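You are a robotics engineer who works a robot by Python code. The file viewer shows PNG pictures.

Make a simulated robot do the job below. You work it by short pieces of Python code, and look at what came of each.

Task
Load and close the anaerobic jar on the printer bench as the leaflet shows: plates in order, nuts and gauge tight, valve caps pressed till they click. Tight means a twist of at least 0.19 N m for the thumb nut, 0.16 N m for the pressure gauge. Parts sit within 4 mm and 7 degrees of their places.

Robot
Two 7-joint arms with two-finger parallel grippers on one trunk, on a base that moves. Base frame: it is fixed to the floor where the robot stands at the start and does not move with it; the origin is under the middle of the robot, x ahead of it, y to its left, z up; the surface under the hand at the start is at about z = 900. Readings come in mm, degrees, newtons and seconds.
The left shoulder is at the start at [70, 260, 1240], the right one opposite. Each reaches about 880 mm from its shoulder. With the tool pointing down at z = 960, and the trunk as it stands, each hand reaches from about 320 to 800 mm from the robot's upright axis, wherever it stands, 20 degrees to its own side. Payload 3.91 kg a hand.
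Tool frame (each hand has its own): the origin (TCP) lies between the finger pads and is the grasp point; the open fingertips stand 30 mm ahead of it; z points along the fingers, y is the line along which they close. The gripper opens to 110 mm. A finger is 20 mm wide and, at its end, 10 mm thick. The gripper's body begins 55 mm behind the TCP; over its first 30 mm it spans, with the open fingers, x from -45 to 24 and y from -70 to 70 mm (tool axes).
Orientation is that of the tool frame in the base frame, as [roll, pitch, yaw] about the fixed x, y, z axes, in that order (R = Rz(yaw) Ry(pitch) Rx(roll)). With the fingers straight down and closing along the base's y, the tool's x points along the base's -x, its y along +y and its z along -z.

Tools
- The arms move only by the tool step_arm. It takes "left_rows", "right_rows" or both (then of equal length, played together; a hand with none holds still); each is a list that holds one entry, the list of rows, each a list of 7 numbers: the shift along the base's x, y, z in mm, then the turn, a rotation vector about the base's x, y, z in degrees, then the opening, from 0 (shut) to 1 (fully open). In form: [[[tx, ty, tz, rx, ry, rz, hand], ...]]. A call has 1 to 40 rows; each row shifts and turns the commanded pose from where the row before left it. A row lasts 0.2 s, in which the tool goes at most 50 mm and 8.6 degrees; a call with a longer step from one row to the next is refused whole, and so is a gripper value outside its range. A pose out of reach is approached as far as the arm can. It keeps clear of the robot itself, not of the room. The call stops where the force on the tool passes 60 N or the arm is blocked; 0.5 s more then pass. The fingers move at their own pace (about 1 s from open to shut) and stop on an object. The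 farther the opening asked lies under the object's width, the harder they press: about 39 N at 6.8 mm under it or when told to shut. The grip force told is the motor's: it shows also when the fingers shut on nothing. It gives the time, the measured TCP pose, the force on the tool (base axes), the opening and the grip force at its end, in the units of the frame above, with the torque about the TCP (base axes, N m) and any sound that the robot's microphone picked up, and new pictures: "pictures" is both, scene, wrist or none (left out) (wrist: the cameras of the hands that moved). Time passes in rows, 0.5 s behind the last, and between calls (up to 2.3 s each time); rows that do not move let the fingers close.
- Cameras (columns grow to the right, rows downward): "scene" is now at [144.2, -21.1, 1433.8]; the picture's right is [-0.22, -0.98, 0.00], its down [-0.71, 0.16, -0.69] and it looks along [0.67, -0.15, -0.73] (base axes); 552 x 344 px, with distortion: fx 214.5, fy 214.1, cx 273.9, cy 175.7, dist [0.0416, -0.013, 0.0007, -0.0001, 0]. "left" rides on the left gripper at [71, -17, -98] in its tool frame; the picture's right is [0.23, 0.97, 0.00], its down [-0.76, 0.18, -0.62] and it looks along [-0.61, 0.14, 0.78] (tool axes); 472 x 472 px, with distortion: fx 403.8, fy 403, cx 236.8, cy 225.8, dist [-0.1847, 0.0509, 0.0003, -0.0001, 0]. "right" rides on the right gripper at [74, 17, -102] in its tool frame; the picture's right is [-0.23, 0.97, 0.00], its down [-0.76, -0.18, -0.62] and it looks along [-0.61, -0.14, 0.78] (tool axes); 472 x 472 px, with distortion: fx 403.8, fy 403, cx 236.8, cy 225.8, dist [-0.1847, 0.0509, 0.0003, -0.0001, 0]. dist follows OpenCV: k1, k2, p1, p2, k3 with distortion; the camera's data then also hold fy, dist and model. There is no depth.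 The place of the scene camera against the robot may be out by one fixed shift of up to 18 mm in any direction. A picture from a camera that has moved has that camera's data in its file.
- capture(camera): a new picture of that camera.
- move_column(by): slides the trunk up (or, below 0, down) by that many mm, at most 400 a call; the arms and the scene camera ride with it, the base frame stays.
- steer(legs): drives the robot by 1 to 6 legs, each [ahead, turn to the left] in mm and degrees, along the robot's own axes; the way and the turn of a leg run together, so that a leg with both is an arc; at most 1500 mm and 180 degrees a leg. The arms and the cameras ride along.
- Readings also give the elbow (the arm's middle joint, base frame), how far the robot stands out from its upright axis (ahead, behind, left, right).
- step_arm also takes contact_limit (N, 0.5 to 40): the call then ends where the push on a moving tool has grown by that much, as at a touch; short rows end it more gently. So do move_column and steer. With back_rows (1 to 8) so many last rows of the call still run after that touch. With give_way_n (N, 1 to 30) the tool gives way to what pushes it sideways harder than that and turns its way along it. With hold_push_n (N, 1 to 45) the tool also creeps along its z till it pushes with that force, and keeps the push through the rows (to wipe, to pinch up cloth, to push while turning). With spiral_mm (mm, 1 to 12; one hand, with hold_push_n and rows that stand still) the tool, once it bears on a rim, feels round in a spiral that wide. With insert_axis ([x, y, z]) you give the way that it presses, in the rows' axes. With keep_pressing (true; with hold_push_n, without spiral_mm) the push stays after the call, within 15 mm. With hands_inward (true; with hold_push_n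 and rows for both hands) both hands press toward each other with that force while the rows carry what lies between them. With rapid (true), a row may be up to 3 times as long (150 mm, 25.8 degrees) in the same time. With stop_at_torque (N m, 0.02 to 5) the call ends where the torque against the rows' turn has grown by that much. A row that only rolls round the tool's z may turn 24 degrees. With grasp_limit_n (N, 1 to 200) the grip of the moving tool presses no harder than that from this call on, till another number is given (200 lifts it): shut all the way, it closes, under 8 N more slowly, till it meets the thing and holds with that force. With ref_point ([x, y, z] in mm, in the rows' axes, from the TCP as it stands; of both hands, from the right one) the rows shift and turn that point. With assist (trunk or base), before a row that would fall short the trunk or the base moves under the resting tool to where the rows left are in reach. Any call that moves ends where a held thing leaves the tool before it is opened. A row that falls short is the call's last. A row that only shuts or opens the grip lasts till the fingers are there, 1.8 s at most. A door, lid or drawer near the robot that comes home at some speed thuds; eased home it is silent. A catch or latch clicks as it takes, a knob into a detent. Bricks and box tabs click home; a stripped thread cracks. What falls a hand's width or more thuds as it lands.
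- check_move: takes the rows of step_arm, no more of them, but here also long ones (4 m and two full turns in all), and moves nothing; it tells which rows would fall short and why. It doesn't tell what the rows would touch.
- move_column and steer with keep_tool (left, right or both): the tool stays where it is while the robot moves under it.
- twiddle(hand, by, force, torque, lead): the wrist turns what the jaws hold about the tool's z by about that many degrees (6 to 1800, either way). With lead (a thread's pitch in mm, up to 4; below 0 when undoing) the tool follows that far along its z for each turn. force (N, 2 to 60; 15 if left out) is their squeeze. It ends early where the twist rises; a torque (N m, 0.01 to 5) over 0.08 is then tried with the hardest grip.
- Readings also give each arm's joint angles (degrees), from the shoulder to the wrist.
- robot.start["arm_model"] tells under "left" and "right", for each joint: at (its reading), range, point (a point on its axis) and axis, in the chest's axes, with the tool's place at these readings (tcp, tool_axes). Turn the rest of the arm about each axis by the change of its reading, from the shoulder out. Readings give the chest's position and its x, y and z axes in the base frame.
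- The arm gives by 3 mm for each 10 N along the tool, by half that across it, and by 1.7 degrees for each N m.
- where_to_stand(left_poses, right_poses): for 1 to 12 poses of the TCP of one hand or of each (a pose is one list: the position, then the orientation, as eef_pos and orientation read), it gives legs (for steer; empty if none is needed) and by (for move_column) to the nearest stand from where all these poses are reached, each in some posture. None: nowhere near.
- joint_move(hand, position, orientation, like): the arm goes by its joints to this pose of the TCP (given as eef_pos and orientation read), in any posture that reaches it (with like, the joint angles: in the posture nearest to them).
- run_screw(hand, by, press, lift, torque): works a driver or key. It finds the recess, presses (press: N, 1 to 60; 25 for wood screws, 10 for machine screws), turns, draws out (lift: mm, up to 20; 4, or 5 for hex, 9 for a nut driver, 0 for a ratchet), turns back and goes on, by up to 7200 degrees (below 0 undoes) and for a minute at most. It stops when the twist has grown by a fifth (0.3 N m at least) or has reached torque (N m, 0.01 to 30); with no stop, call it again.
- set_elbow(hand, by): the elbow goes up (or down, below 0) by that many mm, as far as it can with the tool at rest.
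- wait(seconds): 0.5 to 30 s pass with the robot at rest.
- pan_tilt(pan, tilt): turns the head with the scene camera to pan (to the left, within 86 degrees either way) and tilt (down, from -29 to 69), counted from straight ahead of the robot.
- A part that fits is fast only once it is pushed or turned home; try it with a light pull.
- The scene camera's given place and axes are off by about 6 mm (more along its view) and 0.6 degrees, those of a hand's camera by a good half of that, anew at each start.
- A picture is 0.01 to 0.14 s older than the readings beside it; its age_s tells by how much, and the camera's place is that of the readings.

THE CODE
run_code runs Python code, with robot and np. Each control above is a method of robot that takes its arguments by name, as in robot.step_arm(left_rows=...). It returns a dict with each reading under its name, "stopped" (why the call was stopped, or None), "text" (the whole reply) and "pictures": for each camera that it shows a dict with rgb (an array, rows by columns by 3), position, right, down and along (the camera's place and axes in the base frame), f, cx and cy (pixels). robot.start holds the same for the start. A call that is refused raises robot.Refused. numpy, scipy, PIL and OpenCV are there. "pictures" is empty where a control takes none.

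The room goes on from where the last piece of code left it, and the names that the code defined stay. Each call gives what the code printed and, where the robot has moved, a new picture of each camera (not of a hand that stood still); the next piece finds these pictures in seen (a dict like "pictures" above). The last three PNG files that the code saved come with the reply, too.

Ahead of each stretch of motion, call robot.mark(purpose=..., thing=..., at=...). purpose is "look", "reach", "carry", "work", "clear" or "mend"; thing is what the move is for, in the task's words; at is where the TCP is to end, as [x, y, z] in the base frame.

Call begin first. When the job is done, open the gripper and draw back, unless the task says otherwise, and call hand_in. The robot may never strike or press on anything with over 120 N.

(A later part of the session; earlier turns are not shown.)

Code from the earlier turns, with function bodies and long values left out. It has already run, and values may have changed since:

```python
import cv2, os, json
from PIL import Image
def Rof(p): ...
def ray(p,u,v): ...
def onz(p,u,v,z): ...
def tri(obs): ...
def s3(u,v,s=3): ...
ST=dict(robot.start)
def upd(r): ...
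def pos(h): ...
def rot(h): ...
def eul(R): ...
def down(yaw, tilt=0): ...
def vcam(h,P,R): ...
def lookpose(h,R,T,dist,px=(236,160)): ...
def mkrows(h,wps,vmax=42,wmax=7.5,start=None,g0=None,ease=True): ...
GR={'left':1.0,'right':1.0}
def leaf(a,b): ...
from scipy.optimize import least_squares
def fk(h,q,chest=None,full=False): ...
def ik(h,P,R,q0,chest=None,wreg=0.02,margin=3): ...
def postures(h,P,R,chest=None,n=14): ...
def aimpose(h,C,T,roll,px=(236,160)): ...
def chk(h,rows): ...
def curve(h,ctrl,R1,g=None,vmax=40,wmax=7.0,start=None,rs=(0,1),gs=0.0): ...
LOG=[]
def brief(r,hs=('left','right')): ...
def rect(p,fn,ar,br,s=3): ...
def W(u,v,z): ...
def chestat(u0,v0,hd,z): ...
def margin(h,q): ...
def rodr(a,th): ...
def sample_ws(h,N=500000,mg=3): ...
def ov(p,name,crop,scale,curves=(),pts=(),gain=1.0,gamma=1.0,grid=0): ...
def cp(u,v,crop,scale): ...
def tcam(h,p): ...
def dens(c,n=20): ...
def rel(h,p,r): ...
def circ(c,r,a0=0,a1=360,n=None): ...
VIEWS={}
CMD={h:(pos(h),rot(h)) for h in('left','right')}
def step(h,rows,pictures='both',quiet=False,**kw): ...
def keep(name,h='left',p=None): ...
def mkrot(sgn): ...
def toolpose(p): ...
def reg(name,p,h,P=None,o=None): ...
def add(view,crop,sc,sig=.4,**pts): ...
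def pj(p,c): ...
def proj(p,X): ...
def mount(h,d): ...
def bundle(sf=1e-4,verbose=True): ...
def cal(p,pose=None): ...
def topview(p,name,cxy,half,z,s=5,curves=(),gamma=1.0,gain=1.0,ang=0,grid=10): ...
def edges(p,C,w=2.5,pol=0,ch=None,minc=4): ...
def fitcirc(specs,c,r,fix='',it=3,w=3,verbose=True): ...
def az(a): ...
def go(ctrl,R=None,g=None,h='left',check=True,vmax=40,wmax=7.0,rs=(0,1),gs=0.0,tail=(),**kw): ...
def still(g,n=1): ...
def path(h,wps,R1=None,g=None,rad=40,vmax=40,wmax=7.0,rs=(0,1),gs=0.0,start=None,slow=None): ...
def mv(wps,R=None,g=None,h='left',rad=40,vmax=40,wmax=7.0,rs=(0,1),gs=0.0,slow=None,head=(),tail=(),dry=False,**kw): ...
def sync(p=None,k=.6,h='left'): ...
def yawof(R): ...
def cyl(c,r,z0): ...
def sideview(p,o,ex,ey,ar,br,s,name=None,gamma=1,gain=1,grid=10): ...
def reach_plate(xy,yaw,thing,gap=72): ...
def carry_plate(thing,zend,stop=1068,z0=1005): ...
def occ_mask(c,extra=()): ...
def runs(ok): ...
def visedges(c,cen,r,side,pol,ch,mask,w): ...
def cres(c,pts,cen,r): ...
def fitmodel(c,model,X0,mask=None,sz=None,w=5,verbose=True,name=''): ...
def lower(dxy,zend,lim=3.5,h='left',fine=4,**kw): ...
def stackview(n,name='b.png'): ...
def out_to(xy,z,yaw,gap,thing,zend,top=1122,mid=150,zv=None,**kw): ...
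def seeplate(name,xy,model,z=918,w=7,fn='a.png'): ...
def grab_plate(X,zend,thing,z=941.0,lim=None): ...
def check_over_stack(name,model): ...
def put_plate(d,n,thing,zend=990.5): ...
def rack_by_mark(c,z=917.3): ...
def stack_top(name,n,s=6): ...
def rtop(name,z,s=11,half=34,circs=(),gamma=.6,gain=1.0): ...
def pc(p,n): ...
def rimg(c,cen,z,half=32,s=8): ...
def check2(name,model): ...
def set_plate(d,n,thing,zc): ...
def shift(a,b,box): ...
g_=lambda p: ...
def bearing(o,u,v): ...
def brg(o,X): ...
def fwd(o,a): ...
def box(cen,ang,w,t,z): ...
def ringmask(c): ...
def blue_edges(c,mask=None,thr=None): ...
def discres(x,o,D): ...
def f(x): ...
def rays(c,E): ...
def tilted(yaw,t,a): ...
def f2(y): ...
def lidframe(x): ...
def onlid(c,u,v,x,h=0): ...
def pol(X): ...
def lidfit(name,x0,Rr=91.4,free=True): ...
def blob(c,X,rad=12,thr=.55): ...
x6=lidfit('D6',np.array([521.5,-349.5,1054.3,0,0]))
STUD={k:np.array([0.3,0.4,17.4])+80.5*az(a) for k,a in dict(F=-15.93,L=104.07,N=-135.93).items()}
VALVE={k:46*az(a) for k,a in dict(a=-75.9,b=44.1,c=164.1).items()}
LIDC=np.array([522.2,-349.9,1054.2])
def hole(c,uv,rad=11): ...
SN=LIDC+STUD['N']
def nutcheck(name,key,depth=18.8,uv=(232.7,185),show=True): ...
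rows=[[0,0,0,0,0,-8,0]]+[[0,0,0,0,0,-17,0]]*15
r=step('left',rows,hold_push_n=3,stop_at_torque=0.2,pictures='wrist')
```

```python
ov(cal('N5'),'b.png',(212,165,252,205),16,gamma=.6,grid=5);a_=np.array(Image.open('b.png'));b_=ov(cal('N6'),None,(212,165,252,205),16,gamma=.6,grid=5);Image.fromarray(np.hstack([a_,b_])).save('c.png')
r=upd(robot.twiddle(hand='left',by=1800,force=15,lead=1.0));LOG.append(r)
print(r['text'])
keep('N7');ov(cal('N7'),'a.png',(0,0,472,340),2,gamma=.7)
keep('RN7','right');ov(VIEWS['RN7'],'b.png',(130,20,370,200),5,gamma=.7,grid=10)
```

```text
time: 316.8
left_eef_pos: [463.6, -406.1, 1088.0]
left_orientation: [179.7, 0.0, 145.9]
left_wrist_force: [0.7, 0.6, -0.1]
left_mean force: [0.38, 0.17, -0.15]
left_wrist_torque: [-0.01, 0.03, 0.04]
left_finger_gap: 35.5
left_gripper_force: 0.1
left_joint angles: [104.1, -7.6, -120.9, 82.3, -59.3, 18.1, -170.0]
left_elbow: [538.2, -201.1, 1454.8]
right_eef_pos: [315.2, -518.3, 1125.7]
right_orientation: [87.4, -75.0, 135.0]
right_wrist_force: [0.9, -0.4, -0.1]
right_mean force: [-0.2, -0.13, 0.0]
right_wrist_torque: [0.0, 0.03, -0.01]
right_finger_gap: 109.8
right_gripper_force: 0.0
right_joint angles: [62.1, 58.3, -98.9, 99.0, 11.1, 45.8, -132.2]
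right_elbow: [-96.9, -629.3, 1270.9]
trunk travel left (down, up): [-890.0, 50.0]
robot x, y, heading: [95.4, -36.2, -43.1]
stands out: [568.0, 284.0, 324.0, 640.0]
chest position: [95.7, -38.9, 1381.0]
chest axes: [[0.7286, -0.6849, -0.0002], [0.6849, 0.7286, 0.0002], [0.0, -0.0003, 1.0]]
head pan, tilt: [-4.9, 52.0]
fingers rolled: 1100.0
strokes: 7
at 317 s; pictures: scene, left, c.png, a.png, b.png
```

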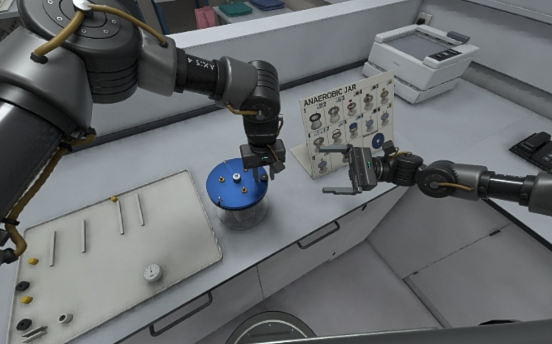

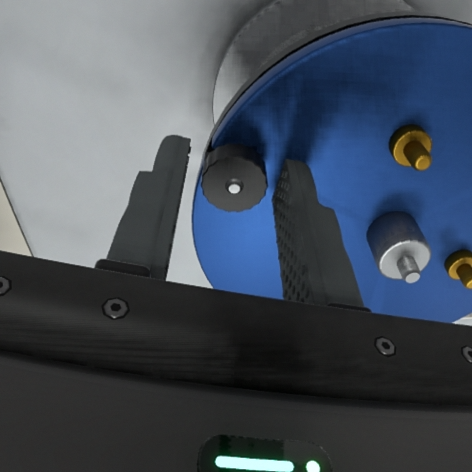

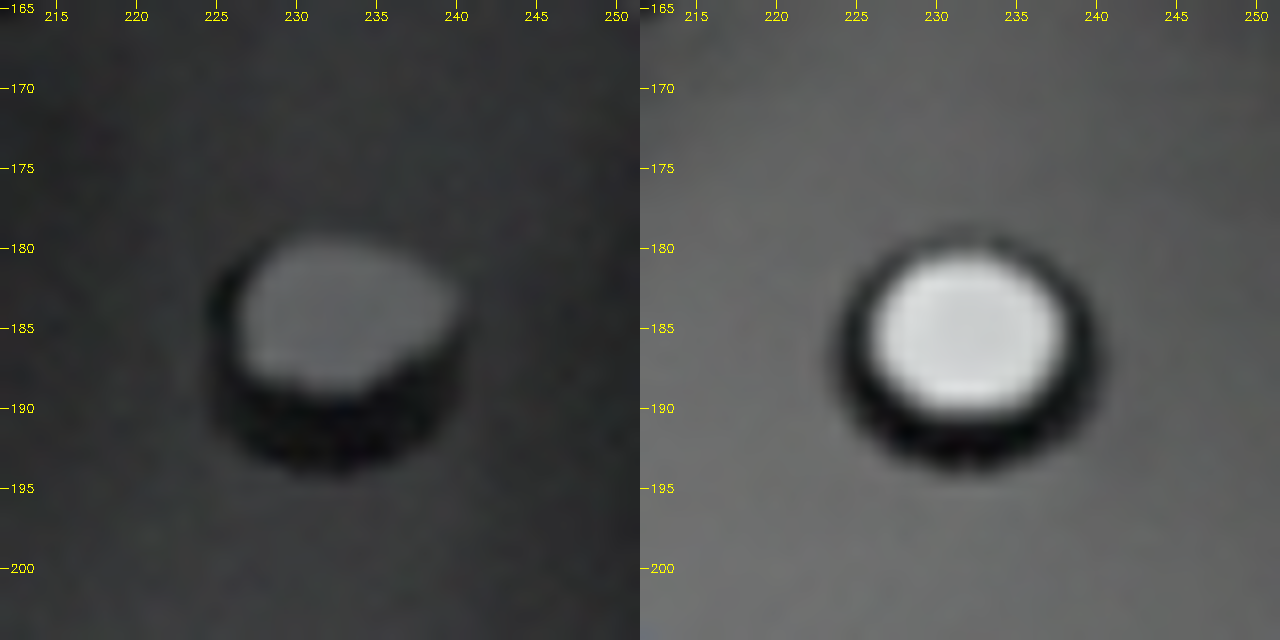

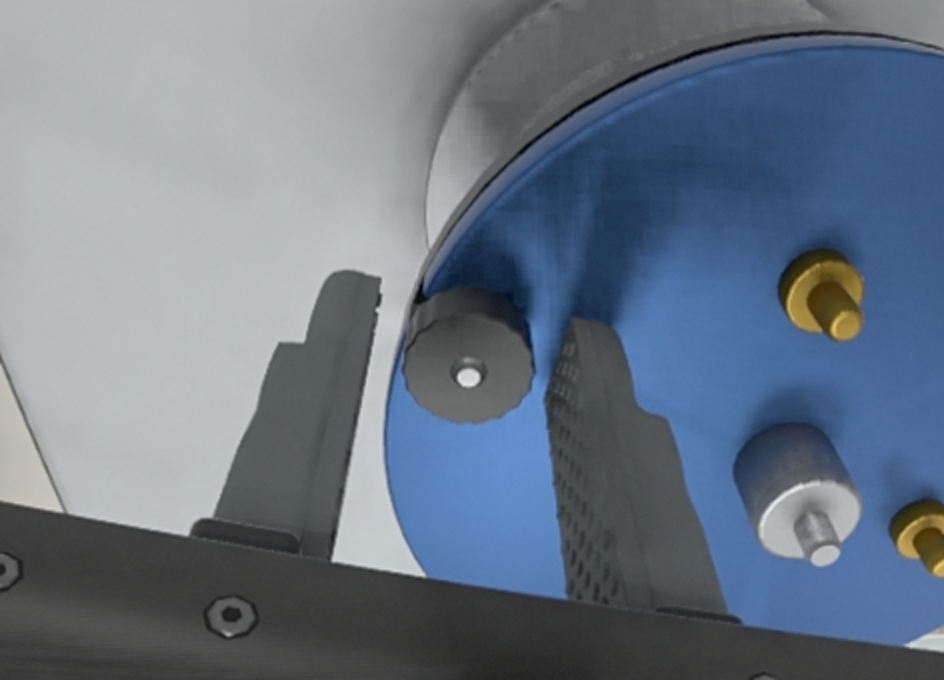

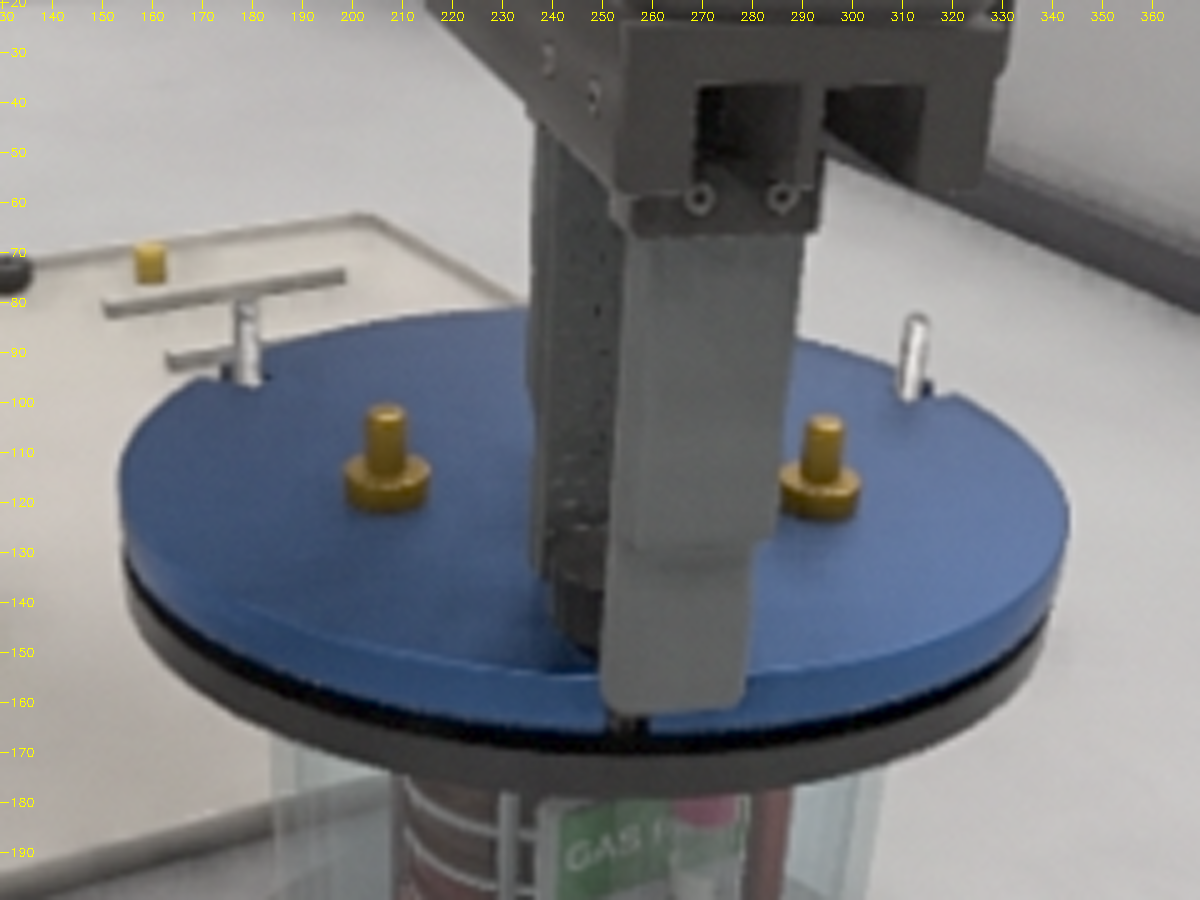

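```python
sync(VIEWS['N7'],k=1.0);GR['left']=35.5/110
print(CMD['left'][0],yawof(CMD['left'][1]))
P_,R_=CMD['left'];w=np.degrees((down(yawof(R_))*R_.inv()).as_rotvec());print('level by',w)
def torq(n=6):
    T_=[];F_=[]
    for i in range(n):
        q_=robot.capture(camera='right')
        if 'left_wrist_torque' not in q_: return None
        T_.append(q_['left_wrist_torque']);F_.append(q_['left_wrist_force'])
    return np.mean(T_,0),np.mean(F_,0)
def back(deg,opened=True,lim=12,dz=0.0,first=None):
    go=33/110;n=int(np.ceil(deg/23.9))
    rows=([] if opened else [[0,0,0,0,0,0,go]])+([first] if first else [])+[[0,0,0,0,0,deg/n,go]]*n+[[0,0,dz,0,0,0,go]]*(1 if dz else 0)+[[0,0,0,0,0,0,0.0]]
    return step('left',rows,pictures=None,grasp_limit_n=lim,quiet=True)
def fwd(deg,rate=23.9,T=0.1,**kw):
    n=int(np.ceil(deg/rate));y0=ST['left_joint angles'][6];R0_=CMD['left'][1]
    r=step('left',[[0,0,0,0,0,-deg/n,0.0]]*n,pictures=None,stop_at_torque=T,quiet=True,**kw)
    if r['stopped']: CMD['left']=(CMD['left'][0],down(yawof(rot('left'))))
    brief(r,('left',));return r
r=back(312,lim=12);brief(r,('left',))
r=fwd(288)
print([k for k in r.keys()]);print(robot.capture(camera='right').keys())
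keep('N8');ov(cal('N8'),'a.png',(180,130,290,230),8,gamma=.7)
keep('RN8','right');ov(VIEWS['RN8'],'b.png',(130,20,370,200),5,gamma=.7,grid=10)
```

```text
[ 464.04 -405.43 1087.85] -34.13247635069386
level by [-0.26  0.18  0.  ]
t=321.0 stopped=None
 left: pos [463.4, -405.9, 1088.2] ori [179.7, -0.1, 97.9] F [0.6, -0.9, 0.6] T [-0.03, -0.01, 0.02] gap 22.7 gf 10.5 q [98.0, -5.4, -110.5, 79.8, -70.8, 11.2, 136.8]
 chest [94.8, -37.3, 1384.0] base [95.4, -36.2, -43.1]
  >> left joints allow a turn about the tool's z of: [330.0, -40.0]
t=322.6 stopped=stopped in row 6 (left hand): the torque grew by the amount asked; the commanded pose is now the measured one
 left: pos [462.4, -405.4, 1086.2] ori [-179.9, 0.0, 6.2] F [2.6, 0.5, 0.9] T [-0.03, 0.03, -0.07] gap 22.7 gf 10.5 q [106.2, -8.6, -125.1, 83.6, -54.1, 19.9, 53.0]
 chest [95.7, -38.1, 1381.1] base [95.4, -36.1, -43.1]
  >> left joints allow a turn about the tool's z of: [240.0, -130.0]
  >> stopped in row 6 (left hand): the torque grew by the amount asked; the commanded pose is now the measured one
['stopped', 'text', 'time', 'left_eef_pos', 'left_orientation', 'left_wrist_force', 'left_wrist_torque', 'left_finger_gap', 'left_gripper_force', 'left_joint angles', 'left_elbow', 'right_eef_pos', 'right_orientation', 'right_wrist_force', 'right_wrist_torque', 'right_finger_gap', 'right_gripper_force', 'right_joint angles', 'right_elbow', "left joints allow a turn about the tool's z of", 'trunk travel left (down, up)', 'robot x, y, heading', 'stands out', 'chest position', 'chest axes', 'head pan, tilt', 'stopped in row 6 (left hand)', 'pictures']
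dict_keys(['stopped', 'text', 'taken', 'pictures'])
at 323 s; pictures: scene, left, a.png, b.png
```

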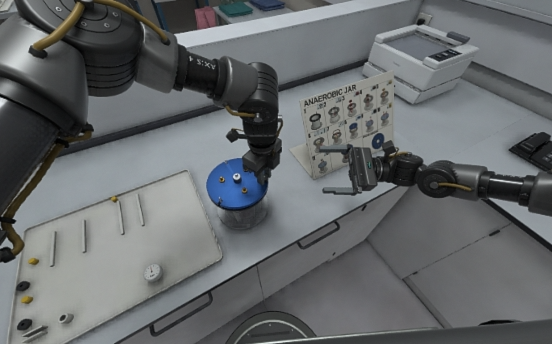

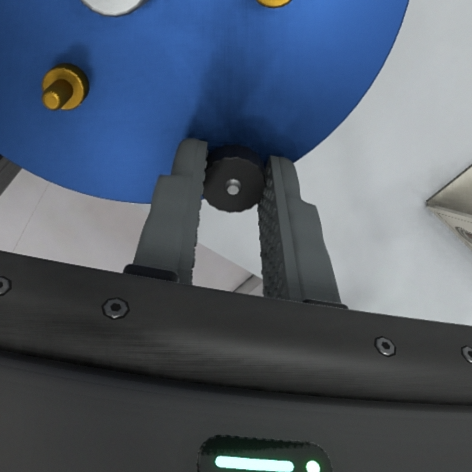

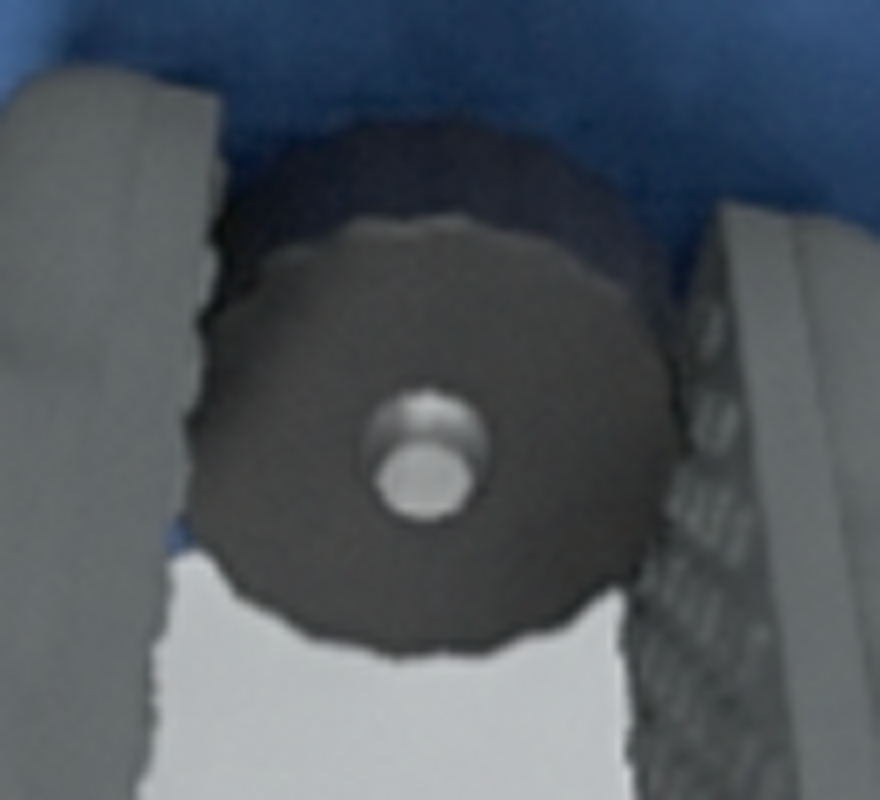

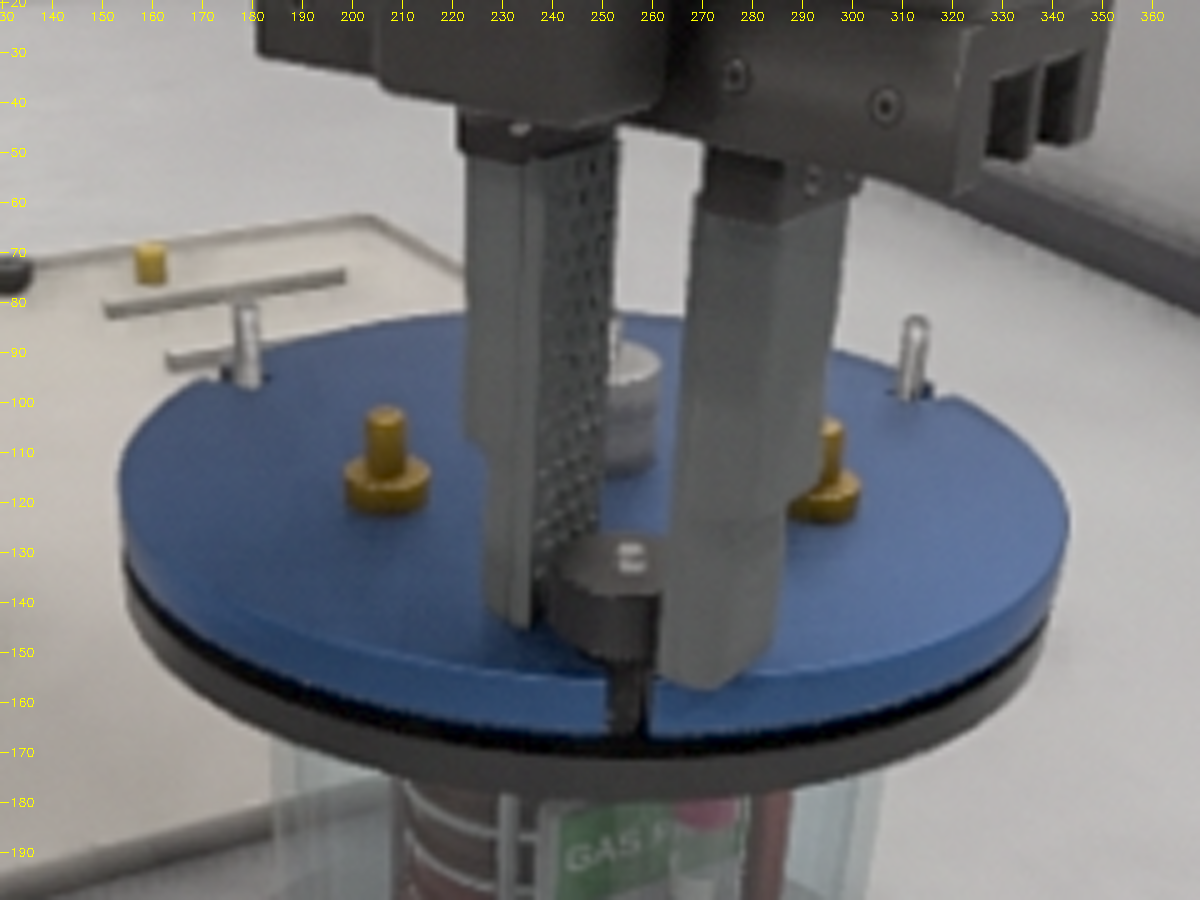

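```python
CMD['left']=(pos('left'),rot('left'))
r=step('left',[[0,0,0,0,0,0,0.0]]*2,pictures=None,grasp_limit_n=200,quiet=True);print(r['left_wrist_torque'],r['left_wrist_force'],r['left_gripper_force'],r['left_orientation'])
tot=0
for i in range(10):
    Tz=r['left_wrist_torque'][2]
    if Tz>=0.25: break
    d_=3.0 if Tz<0.12 else 2.0
    r=step('left',[[0,0,0,0,0,-d_,0.0]],pictures=None,quiet=True);tot+=d_
    print(tot,r['left_wrist_torque'],r['left_wrist_force'],r['left_orientation'],r['left_finger_gap'],r['stopped'],[l for l in r['text'].split('\n') if 'sound' in l or 'heard' in l])
keep('N9');a_=ov(cal('N8'),None,(190,135,280,225),7,gamma=.6);b_=ov(cal('N9'),None,(190,135,280,225),7,gamma=.6);Image.fromarray(np.hstack([a_,b_])).save('a.png')
keep('RN9','right');ov(VIEWS['RN9'],'b.png',(130,20,370,200),5,gamma=.7,grid=10)
```

```text
[-0.02, -0.15, 0.05] [0.7, 0.8, -0.7] 36.8 [-179.9, 0.0, 6.2]
3.0 [-0.07, -0.09, 0.1] [1.4, 1.1, 1.9] [179.9, 0.1, 3.4] 22.1 None []
6.0 [-0.09, -0.08, 0.1] [-0.1, 1.2, 2.4] [-180.0, -0.1, 0.2] 22.1 None []
9.0 [0.01, 0.04, 0.15] [1.3, -0.3, 0.3] [-179.9, 0.0, -2.7] 22.1 None []
11.0 [-0.05, 0.02, 0.17] [1.9, -0.8, 1.2] [-179.9, -0.1, -4.5] 22.1 None []
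13.0 [0.02, -0.03, 0.19] [2.3, -1.3, 0.6] [-179.9, -0.3, -6.6] 22.1 None []
15.0 [0.16, -0.12, 0.15] [2.1, -1.3, 0.2] [179.8, 0.0, -8.6] 22.1 None []
17.0 [0.17, -0.13, 0.18] [1.9, -2.3, 1.9] [179.9, -0.2, -10.4] 22.1 None []
19.0 [0.05, -0.03, 0.24] [1.3, -2.9, 1.0] [179.9, -0.3, -12.6] 22.1 None []
21.0 [-0.02, 0.07, 0.25] [1.0, 0.1, 0.5] [179.9, -0.2, -14.3] 22.1 None []
at 328 s; pictures: scene, left, a.png, b.png
```

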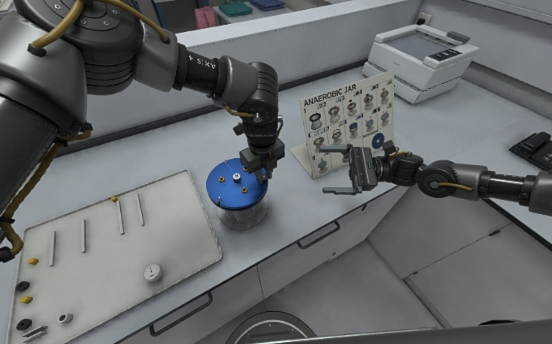

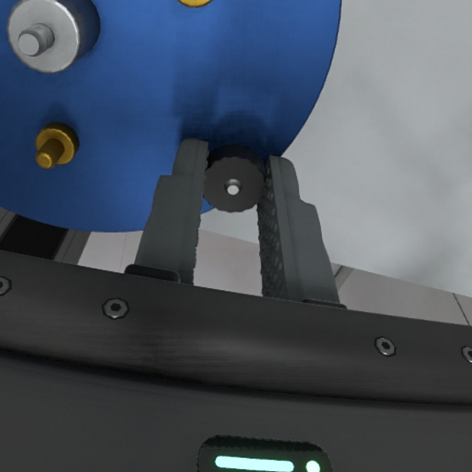

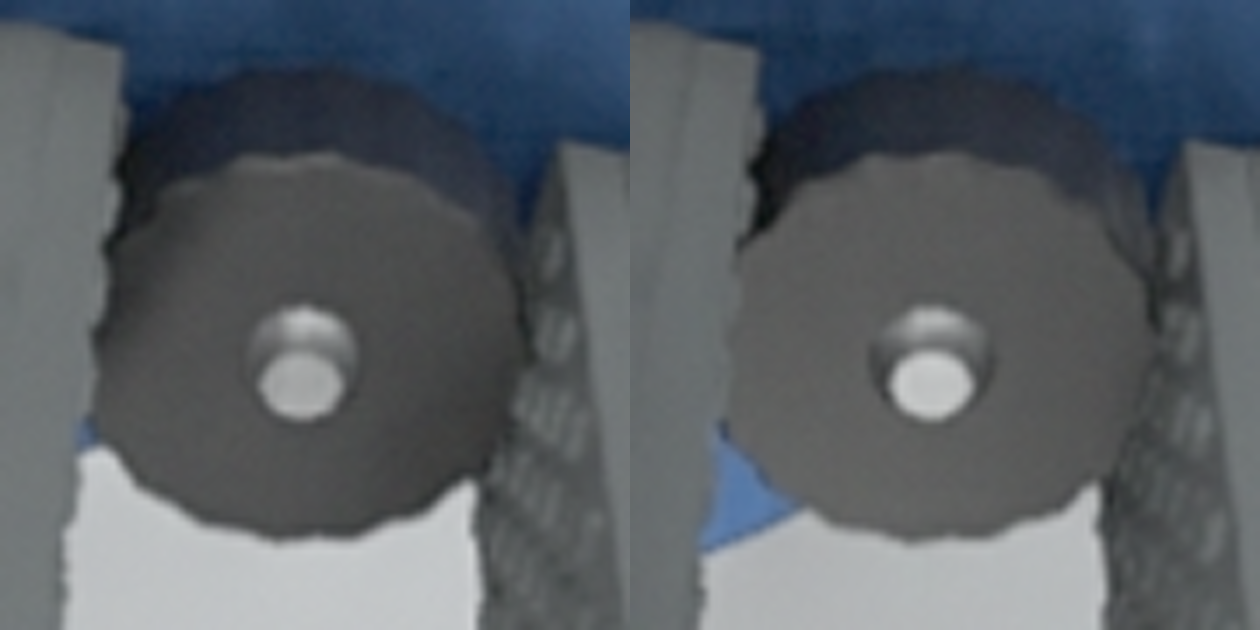

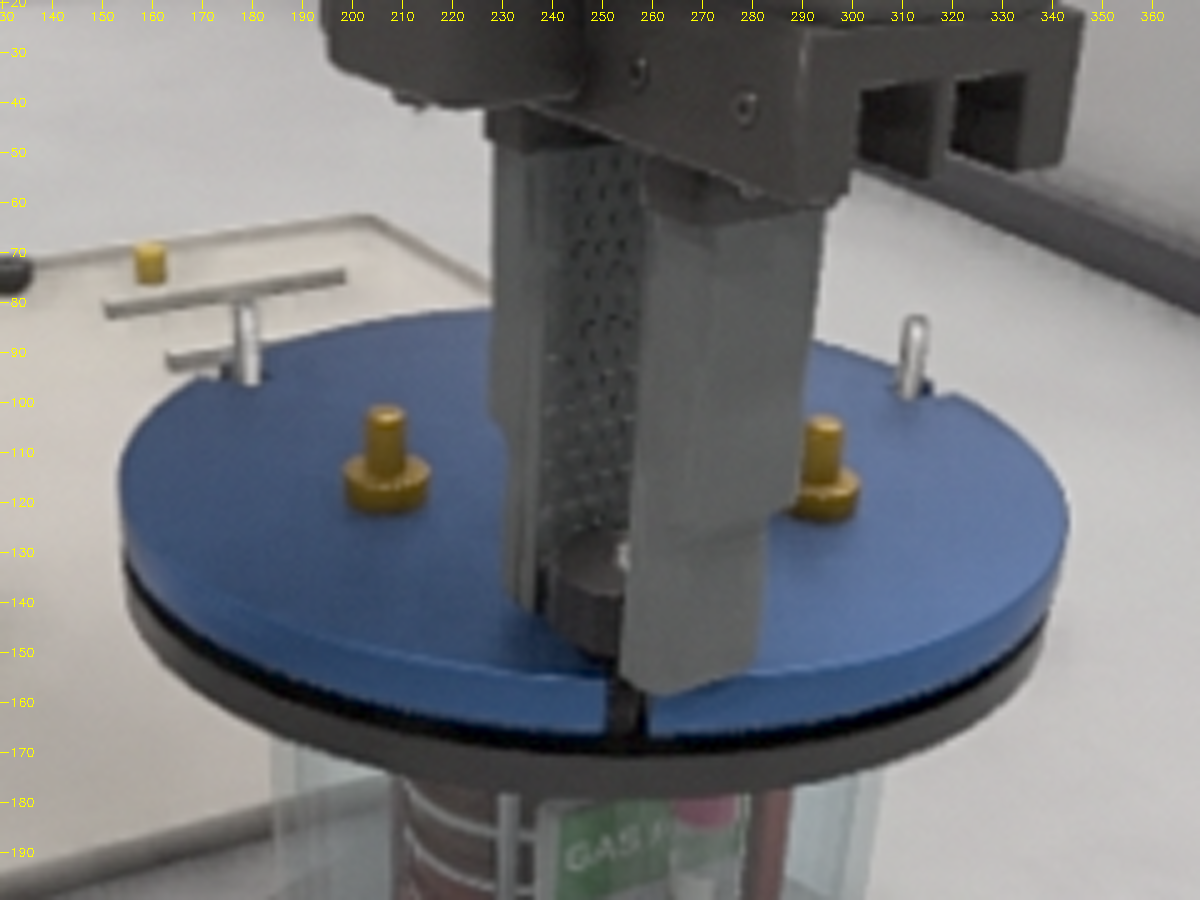

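```python
r=step('left',[[0,0,0,0,0,-2.5,0.0]]*2,pictures=None,quiet=True);print(r['left_wrist_torque'],r['left_wrist_force'],r['left_orientation']);print([l for l in r['text'].split('\n') if not any(k in l for k in('left_','right_','chest','robot x','stands','head','trunk'))])
ims=[topview(cal(n),None,(735,215),130,912,s=2.6,gamma=.8,grid=20) for n in('T1','S1','D1','L33')]
Image.fromarray(np.vstack([np.hstack(ims[:2]),np.hstack(ims[2:])])).save('a.png')
```

```text
[-0.03, 0.05, 0.32] [-0.1, 1.7, 0.2] [-179.9, -0.2, -19.3]
['time: 328.4', "left joints allow a turn about the tool's z of: [210.0, -160.0]"]
at 328 s; pictures: scene, left, a.png
```

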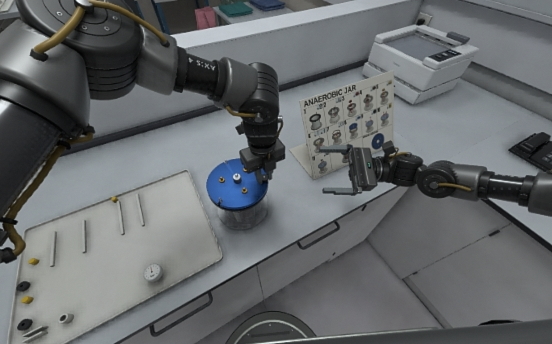

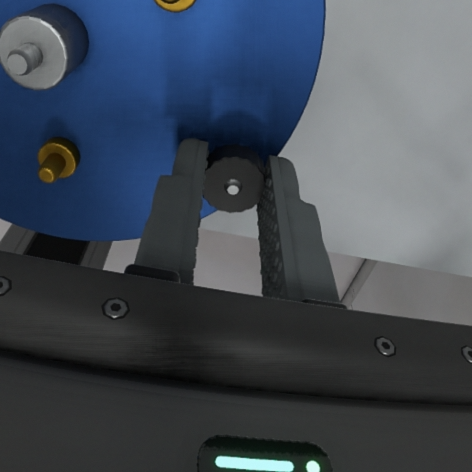

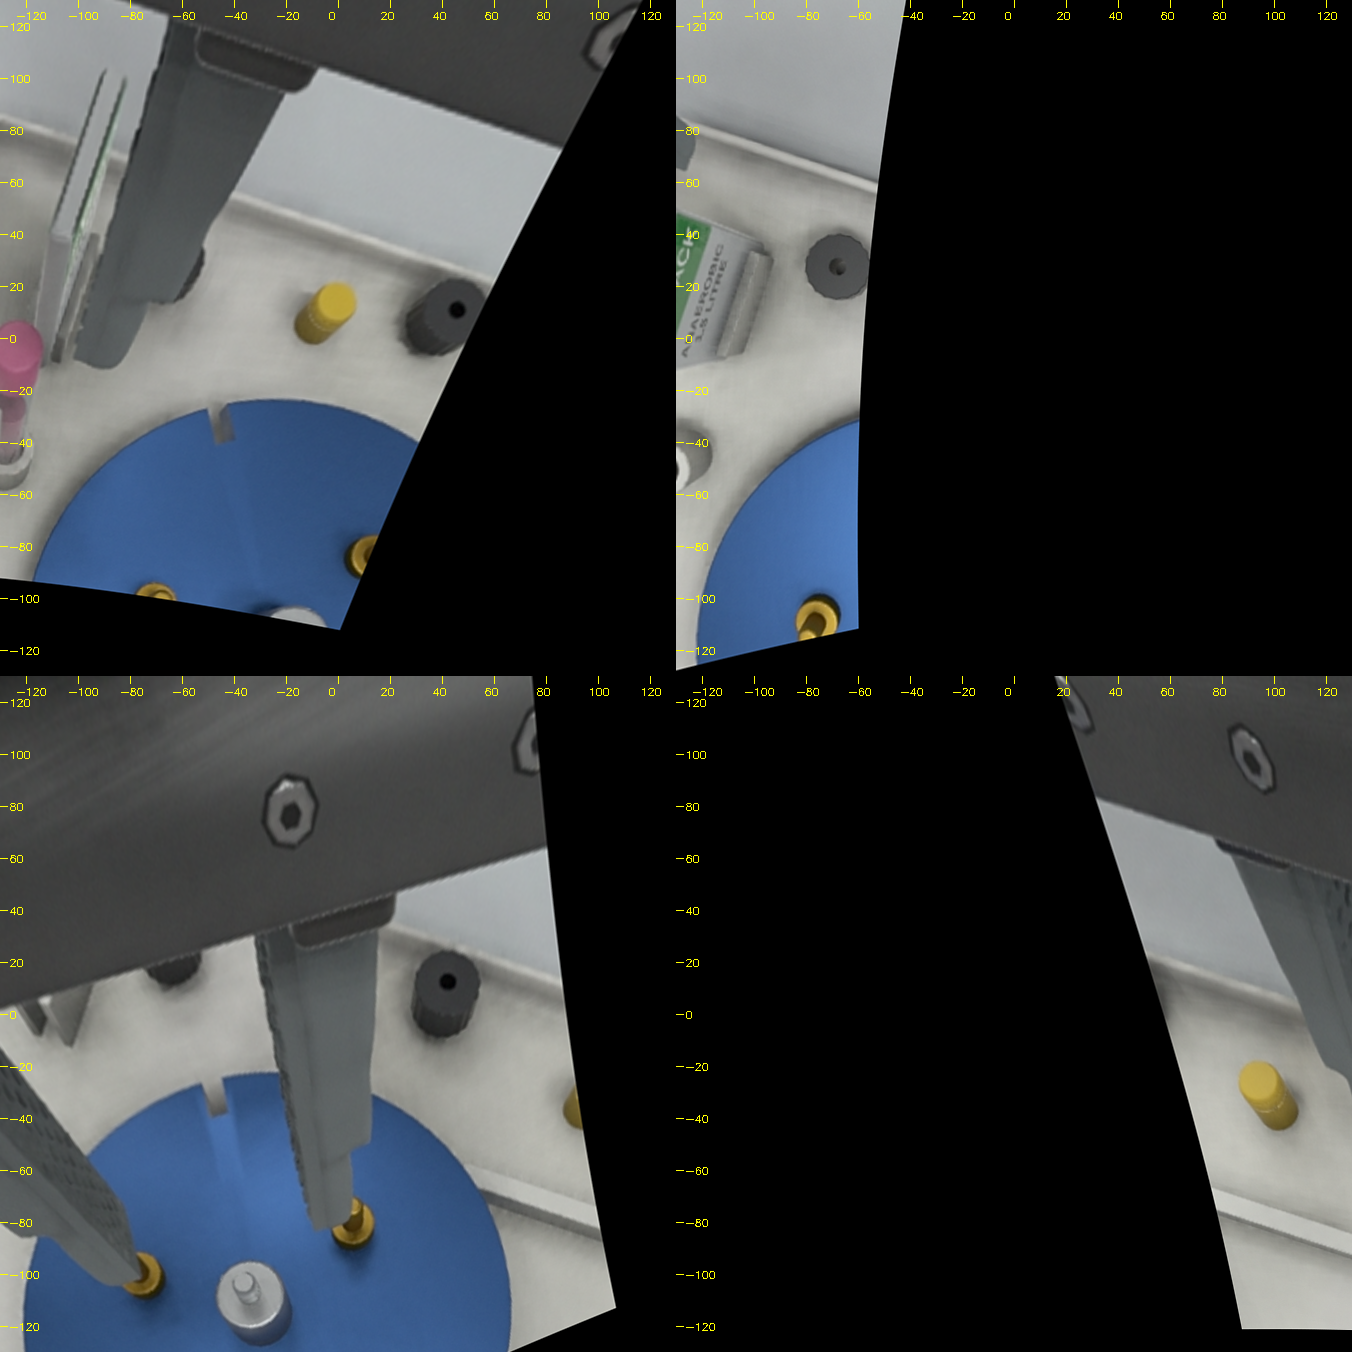

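```python
NB=np.array([668.9,241.8,918.3])
robot.mark(purpose='reach',thing='thumb nut',at=[668.9,241.8,937.])
p0=CMD['left'][0]
wp=[[p0[0],p0[1],1132],[550,-150,1128],[NB[0]-1,NB[1]-1,1010],[NB[0]-1,NB[1]-1,964]]
r=mv(wp,down(251),g=33/110,head=[[0,0,0,0,0,0,33/110]]*2,rad=[22,70,40],rs=(.07,.9),slow=(15,20,14),pictures='wrist')
keep('N10');c=cal('N10');h_=hole(c,proj(c,NB)[0]);X=onz(c,*h_,918.3);print(X,c['tcp'][0])
tip=lambda P_,yaw,gap:[np.array([P_+s_*(gap/2+a)*az(yaw+90)+b*az(yaw) for a,b in((0,-10),(10,-10),(10,10),(0,10),(0,-10))]) for s_ in(-1,1)]
ov(c,'a.png',(80,20,400,280),4,gamma=.7,curves=[circ(X,12.2)]+tip(X+[0,0,-11],251,33)+tip(X+[0,0,7],251,33))
```

```text
t=333.8 stopped=None
 left: pos [669.3, 240.0, 964.4] ori [180.0, 0.1, 70.7] F [0.6, 0.4, 0.6] T [0.01, -0.02, -0.04] gap 33.4 gf 0.0 q [88.2, 98.4, -124.1, 111.3, -55.7, -12.1, 32.9]
 chest [94.8, -37.4, 1381.1] base [95.4, -36.1, -43.1]
  >> left joints allow a turn about the tool's z of: [200.0, -140.0]
  cmd [667.9 240.8 964. ] meas-cmd [ 1.4 -0.8  0.4] rot [-0.09  0.03 -0.3 ]
[669.44 241.54 918.3 ] [669.73 239.96 964.17]
at 334 s; pictures: scene, left, a.png
```

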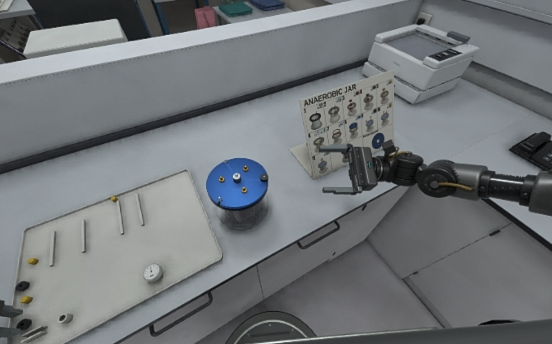

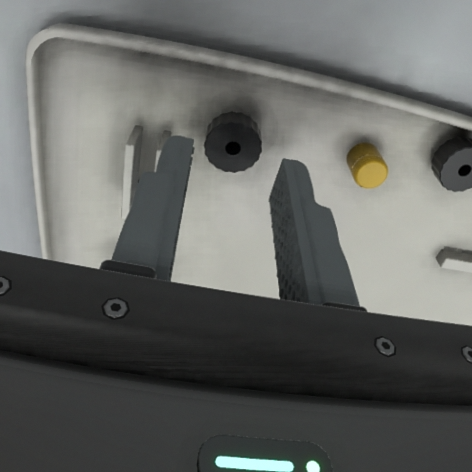

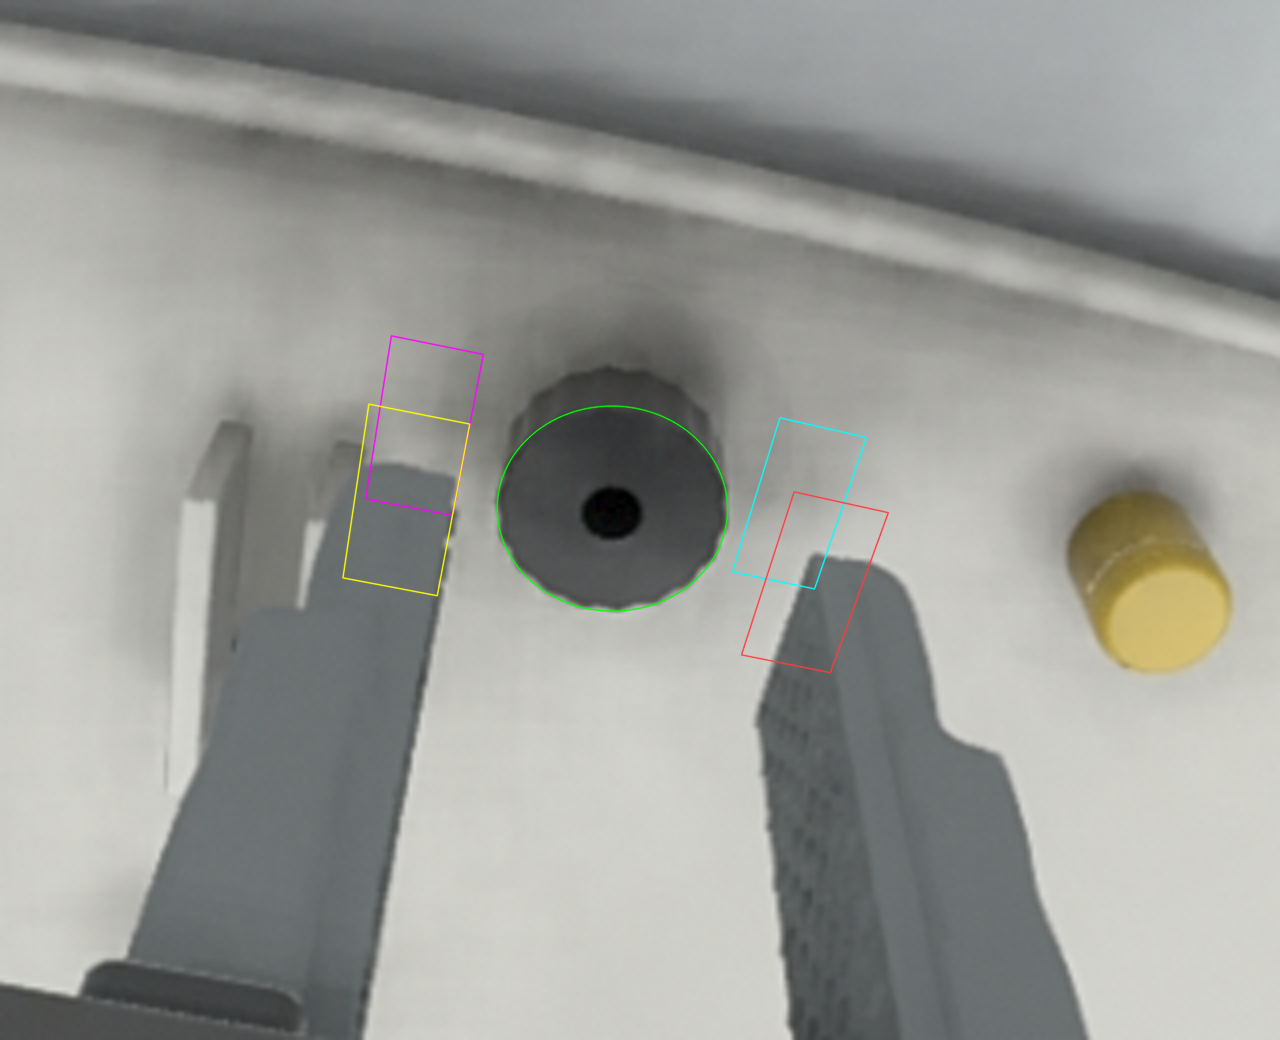

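```python
dv=X-c['tcp'][0];print(dv)
g_=30/110
rows=[[float(dv[0]+.2),float(dv[1]*.85),-4,0,0,0,g_],[0,0,-9,0,0,0,g_],[0,0,-9,0,0,0,g_],[0,0,-4.8,0,0,0,g_]]
r=step('left',rows,contact_limit=4,pictures='wrist')
keep('N11');c=cal('N11');h_=hole(c,proj(c,X)[0]);X2=onz(c,*h_,918.3);print('nut',X2,'tcp',c['tcp'][0],'in tool',c['tcp'][1].inv().apply(X2-c['tcp'][0]),h_)
ov(c,'a.png',(100,80,380,280),4,gamma=.6,curves=[circ(X2,12.2),circ(X2,3.2)],grid=10)
```

```text
[ -0.29   1.58 -45.87]
t=335.3 stopped=None
 left: pos [668.4, 241.5, 938.1] ori [179.9, 0.0, 71.0] F [-0.1, 0.1, 0.9] T [0.01, -0.01, -0.01] gap 30.1 gf 0.0 q [84.3, 94.8, -128.6, 108.1, -46.9, -12.1, 32.5]
 chest [96.7, -36.4, 1384.1] base [95.4, -36.2, -43.1]
  >> left joints allow a turn about the tool's z of: [200.0, -140.0]
  cmd [667.81 242.14 937.2 ] meas-cmd [ 0.59 -0.64  0.9 ] rot [-0.03 -0.09 -0.  ]
nut [669.1  241.31 918.3 ] tcp [668.83 241.48 938.39] in tool [-0.06  0.27 20.09] [234.07 183.72]
at 335 s; pictures: scene, left, a.png
```

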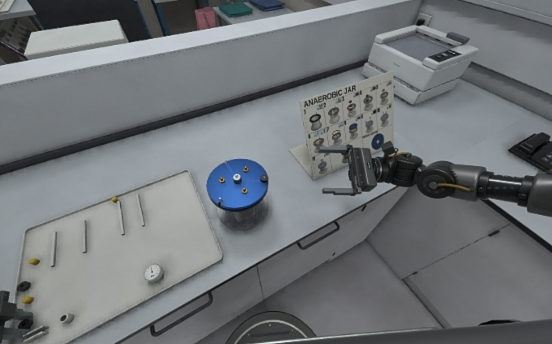

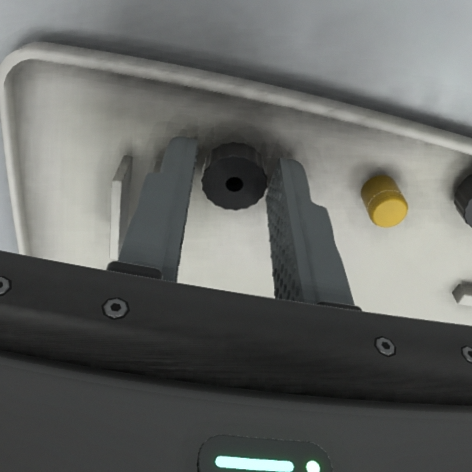

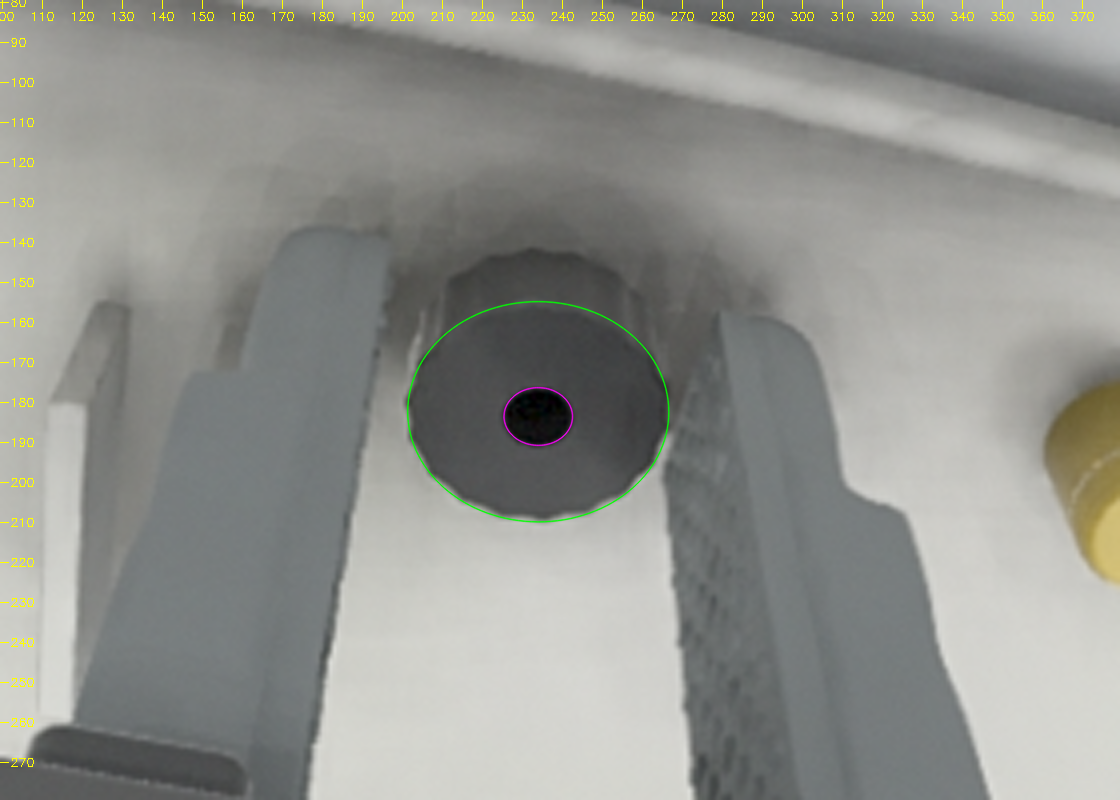

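```python
from scipy.ndimage import map_coordinates
def cylres(o,D,C_,z0,z1,r_):
    t=((C_[:2]-o[:2])@D[:,:2].T)/(D[:,:2]**2).sum(1);ta=(C_[2]+z1-o[2])/D[:,2];tb=(C_[2]+z0-o[2])/D[:,2]
    t=np.clip(t,np.minimum(ta,tb),np.maximum(ta,tb));return np.linalg.norm(o[:2]+D[:,:2]*t[:,None]-C_[:2],axis=1)-r_
def nonblue_edges(c,X,rad,mask):
    """outline of a non-blue thing against the blue lid round the pixel of X"""
    im=cv2.GaussianBlur(np.asarray(c['rgb']).astype(np.float32),(0,0),.6);b=im[...,2]-im[...,0];nb=b/(im[...,2]+im[...,0]+10)
    u,v=proj(c,X)[0]
    if not(0<u<471 and 0<v<471) or mask[int(v),int(u)]: return np.zeros((0,2))
    out=[];B=im[...,2]
    for a in np.radians(np.arange(0,360,8)):
        t=np.arange(0,rad,.25);xs=u+t*np.cos(a);ys=v+t*np.sin(a)
        if xs.min()<0 or ys.min()<0 or xs.max()>471 or ys.max()>471: ok=(xs>1)&(ys>1)&(xs<470)&(ys<470);t=t[ok];xs=xs[ok];ys=ys[ok]
        if len(t)<20: continue
        w=map_coordinates(nb,[ys,xs],order=1);k=np.nonzero(w>.2)[0]
        if len(k)==0 or k[0]<12 or k[0]+10>=len(t): continue
        k=k[0]
        if mask[int(ys[k+8]),int(xs[k+8])] or mask[int(ys[k]),int(xs[k])]: continue
        bb=map_coordinates(B,[ys,xs],order=1);d_=np.gradient(bb)[k-10:k+8];j=np.argmax(d_);ww=np.clip(d_-.5*d_[j],0,None);tt=(ww*t[k-10:k+8]).sum()/ww.sum()
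        if d_[j]>.8: out.append([u+tt*np.cos(a),v+tt*np.sin(a)])
    return np.array(out).reshape(-1,2)
VG=[8.0,6.0,4.0,17.0]
def valveres(o,D,C_,G=None):
    G=VG if G is None else G
    return np.minimum(cylres(o,D,C_,0,G[1],G[0]),cylres(o,D,C_,G[1],G[3]-.4,G[2]))
VE={}
for n,lx in(('D6',x6[:3]),('N3',None),('N4',None),('N5',None),('N8',None),('N9',None),('N7',None),('N6',None)):
    cc=cal(n);m=occ_mask(cc)
    if lx is None: lx=lidfit(n,np.array([*LIDC,0,0]),free=False)[:3] if n not in('N6','N7') else LIDC
    VE[n]=(cc,lx,{k:rays(cc,E) for k in VALVE for E in [nonblue_edges(cc,lx+VALVE[k]+[0,0,7],42,m)] if len(E)>8});print(n,{k:len(v) for k,v in VE[n][2].items()})
def f3(y):
    o_=[]
    for n in('D6','N3','N4','N5','N8','N9'):
        cc,lx,Es=VE[n]
        for k,D in Es.items(): o_.append(valveres(np.array(cc['position']),D,lx+y[4]*az(y[5]+dict(a=0,b=120,c=240)[k]),y[:4]))
    return np.concatenate(o_)
s=least_squares(f3,VG+[46,-75.9],loss='cauchy',f_scale=.3);print(s.x,np.median(abs(s.fun)))
for n in('D6','N3','N4','N5','N8','N9'):
    cc,lx,Es=VE[n]
    for k,D in Es.items():
        q_=least_squares(lambda d_:valveres(np.array(cc['position']),D,lx+s.x[4]*az(s.x[5]+dict(a=0,b=120,c=240)[k])+[*d_,0],s.x[:4]),[0,0],loss='cauchy',f_scale=.3);print(n,k,q_.x)
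```

```text
D6 {'a': 45, 'b': 22}
N3 lid [ 521.91 -349.13 1055.66] tilt [-0. -0.] n 135 mad 0.03
N3 {'a': 45}
N4 lid [ 521.67 -350.35 1054.48] tilt [0. 0.] n 133 mad 0.03
N4 {'a': 45}
N5 lid [ 521.71 -349.35 1054.49] tilt [-0. -0.] n 139 mad 0.03
N5 {'a': 45}
N8 lid [ 521.41 -350.68 1054.39] tilt [0. 0.] n 140 mad 0.03
N8 {'c': 45}
N9 lid [ 521.62 -350.96 1053.7 ] tilt [ 0. -0.] n 105 mad 0.02
N9 {'c': 45}
N7 {'b': 28, 'c': 45}
N6 {'c': 45}
[  7.83   6.22   3.54  16.68  46.03 -76.07] 0.10870282247316121
D6 a [-0.03  0.2 ]
D6 b [-0.14 -0.07]
N3 a [-0.02 -0.04]
N4 a [-0.01 -0.04]
N5 a [-0.06 -0.06]
N8 c [-0.07 -0.26]
N9 c [-0.12  0.2 ]
at 335 s; pictures: none, as the robot has not moved
```

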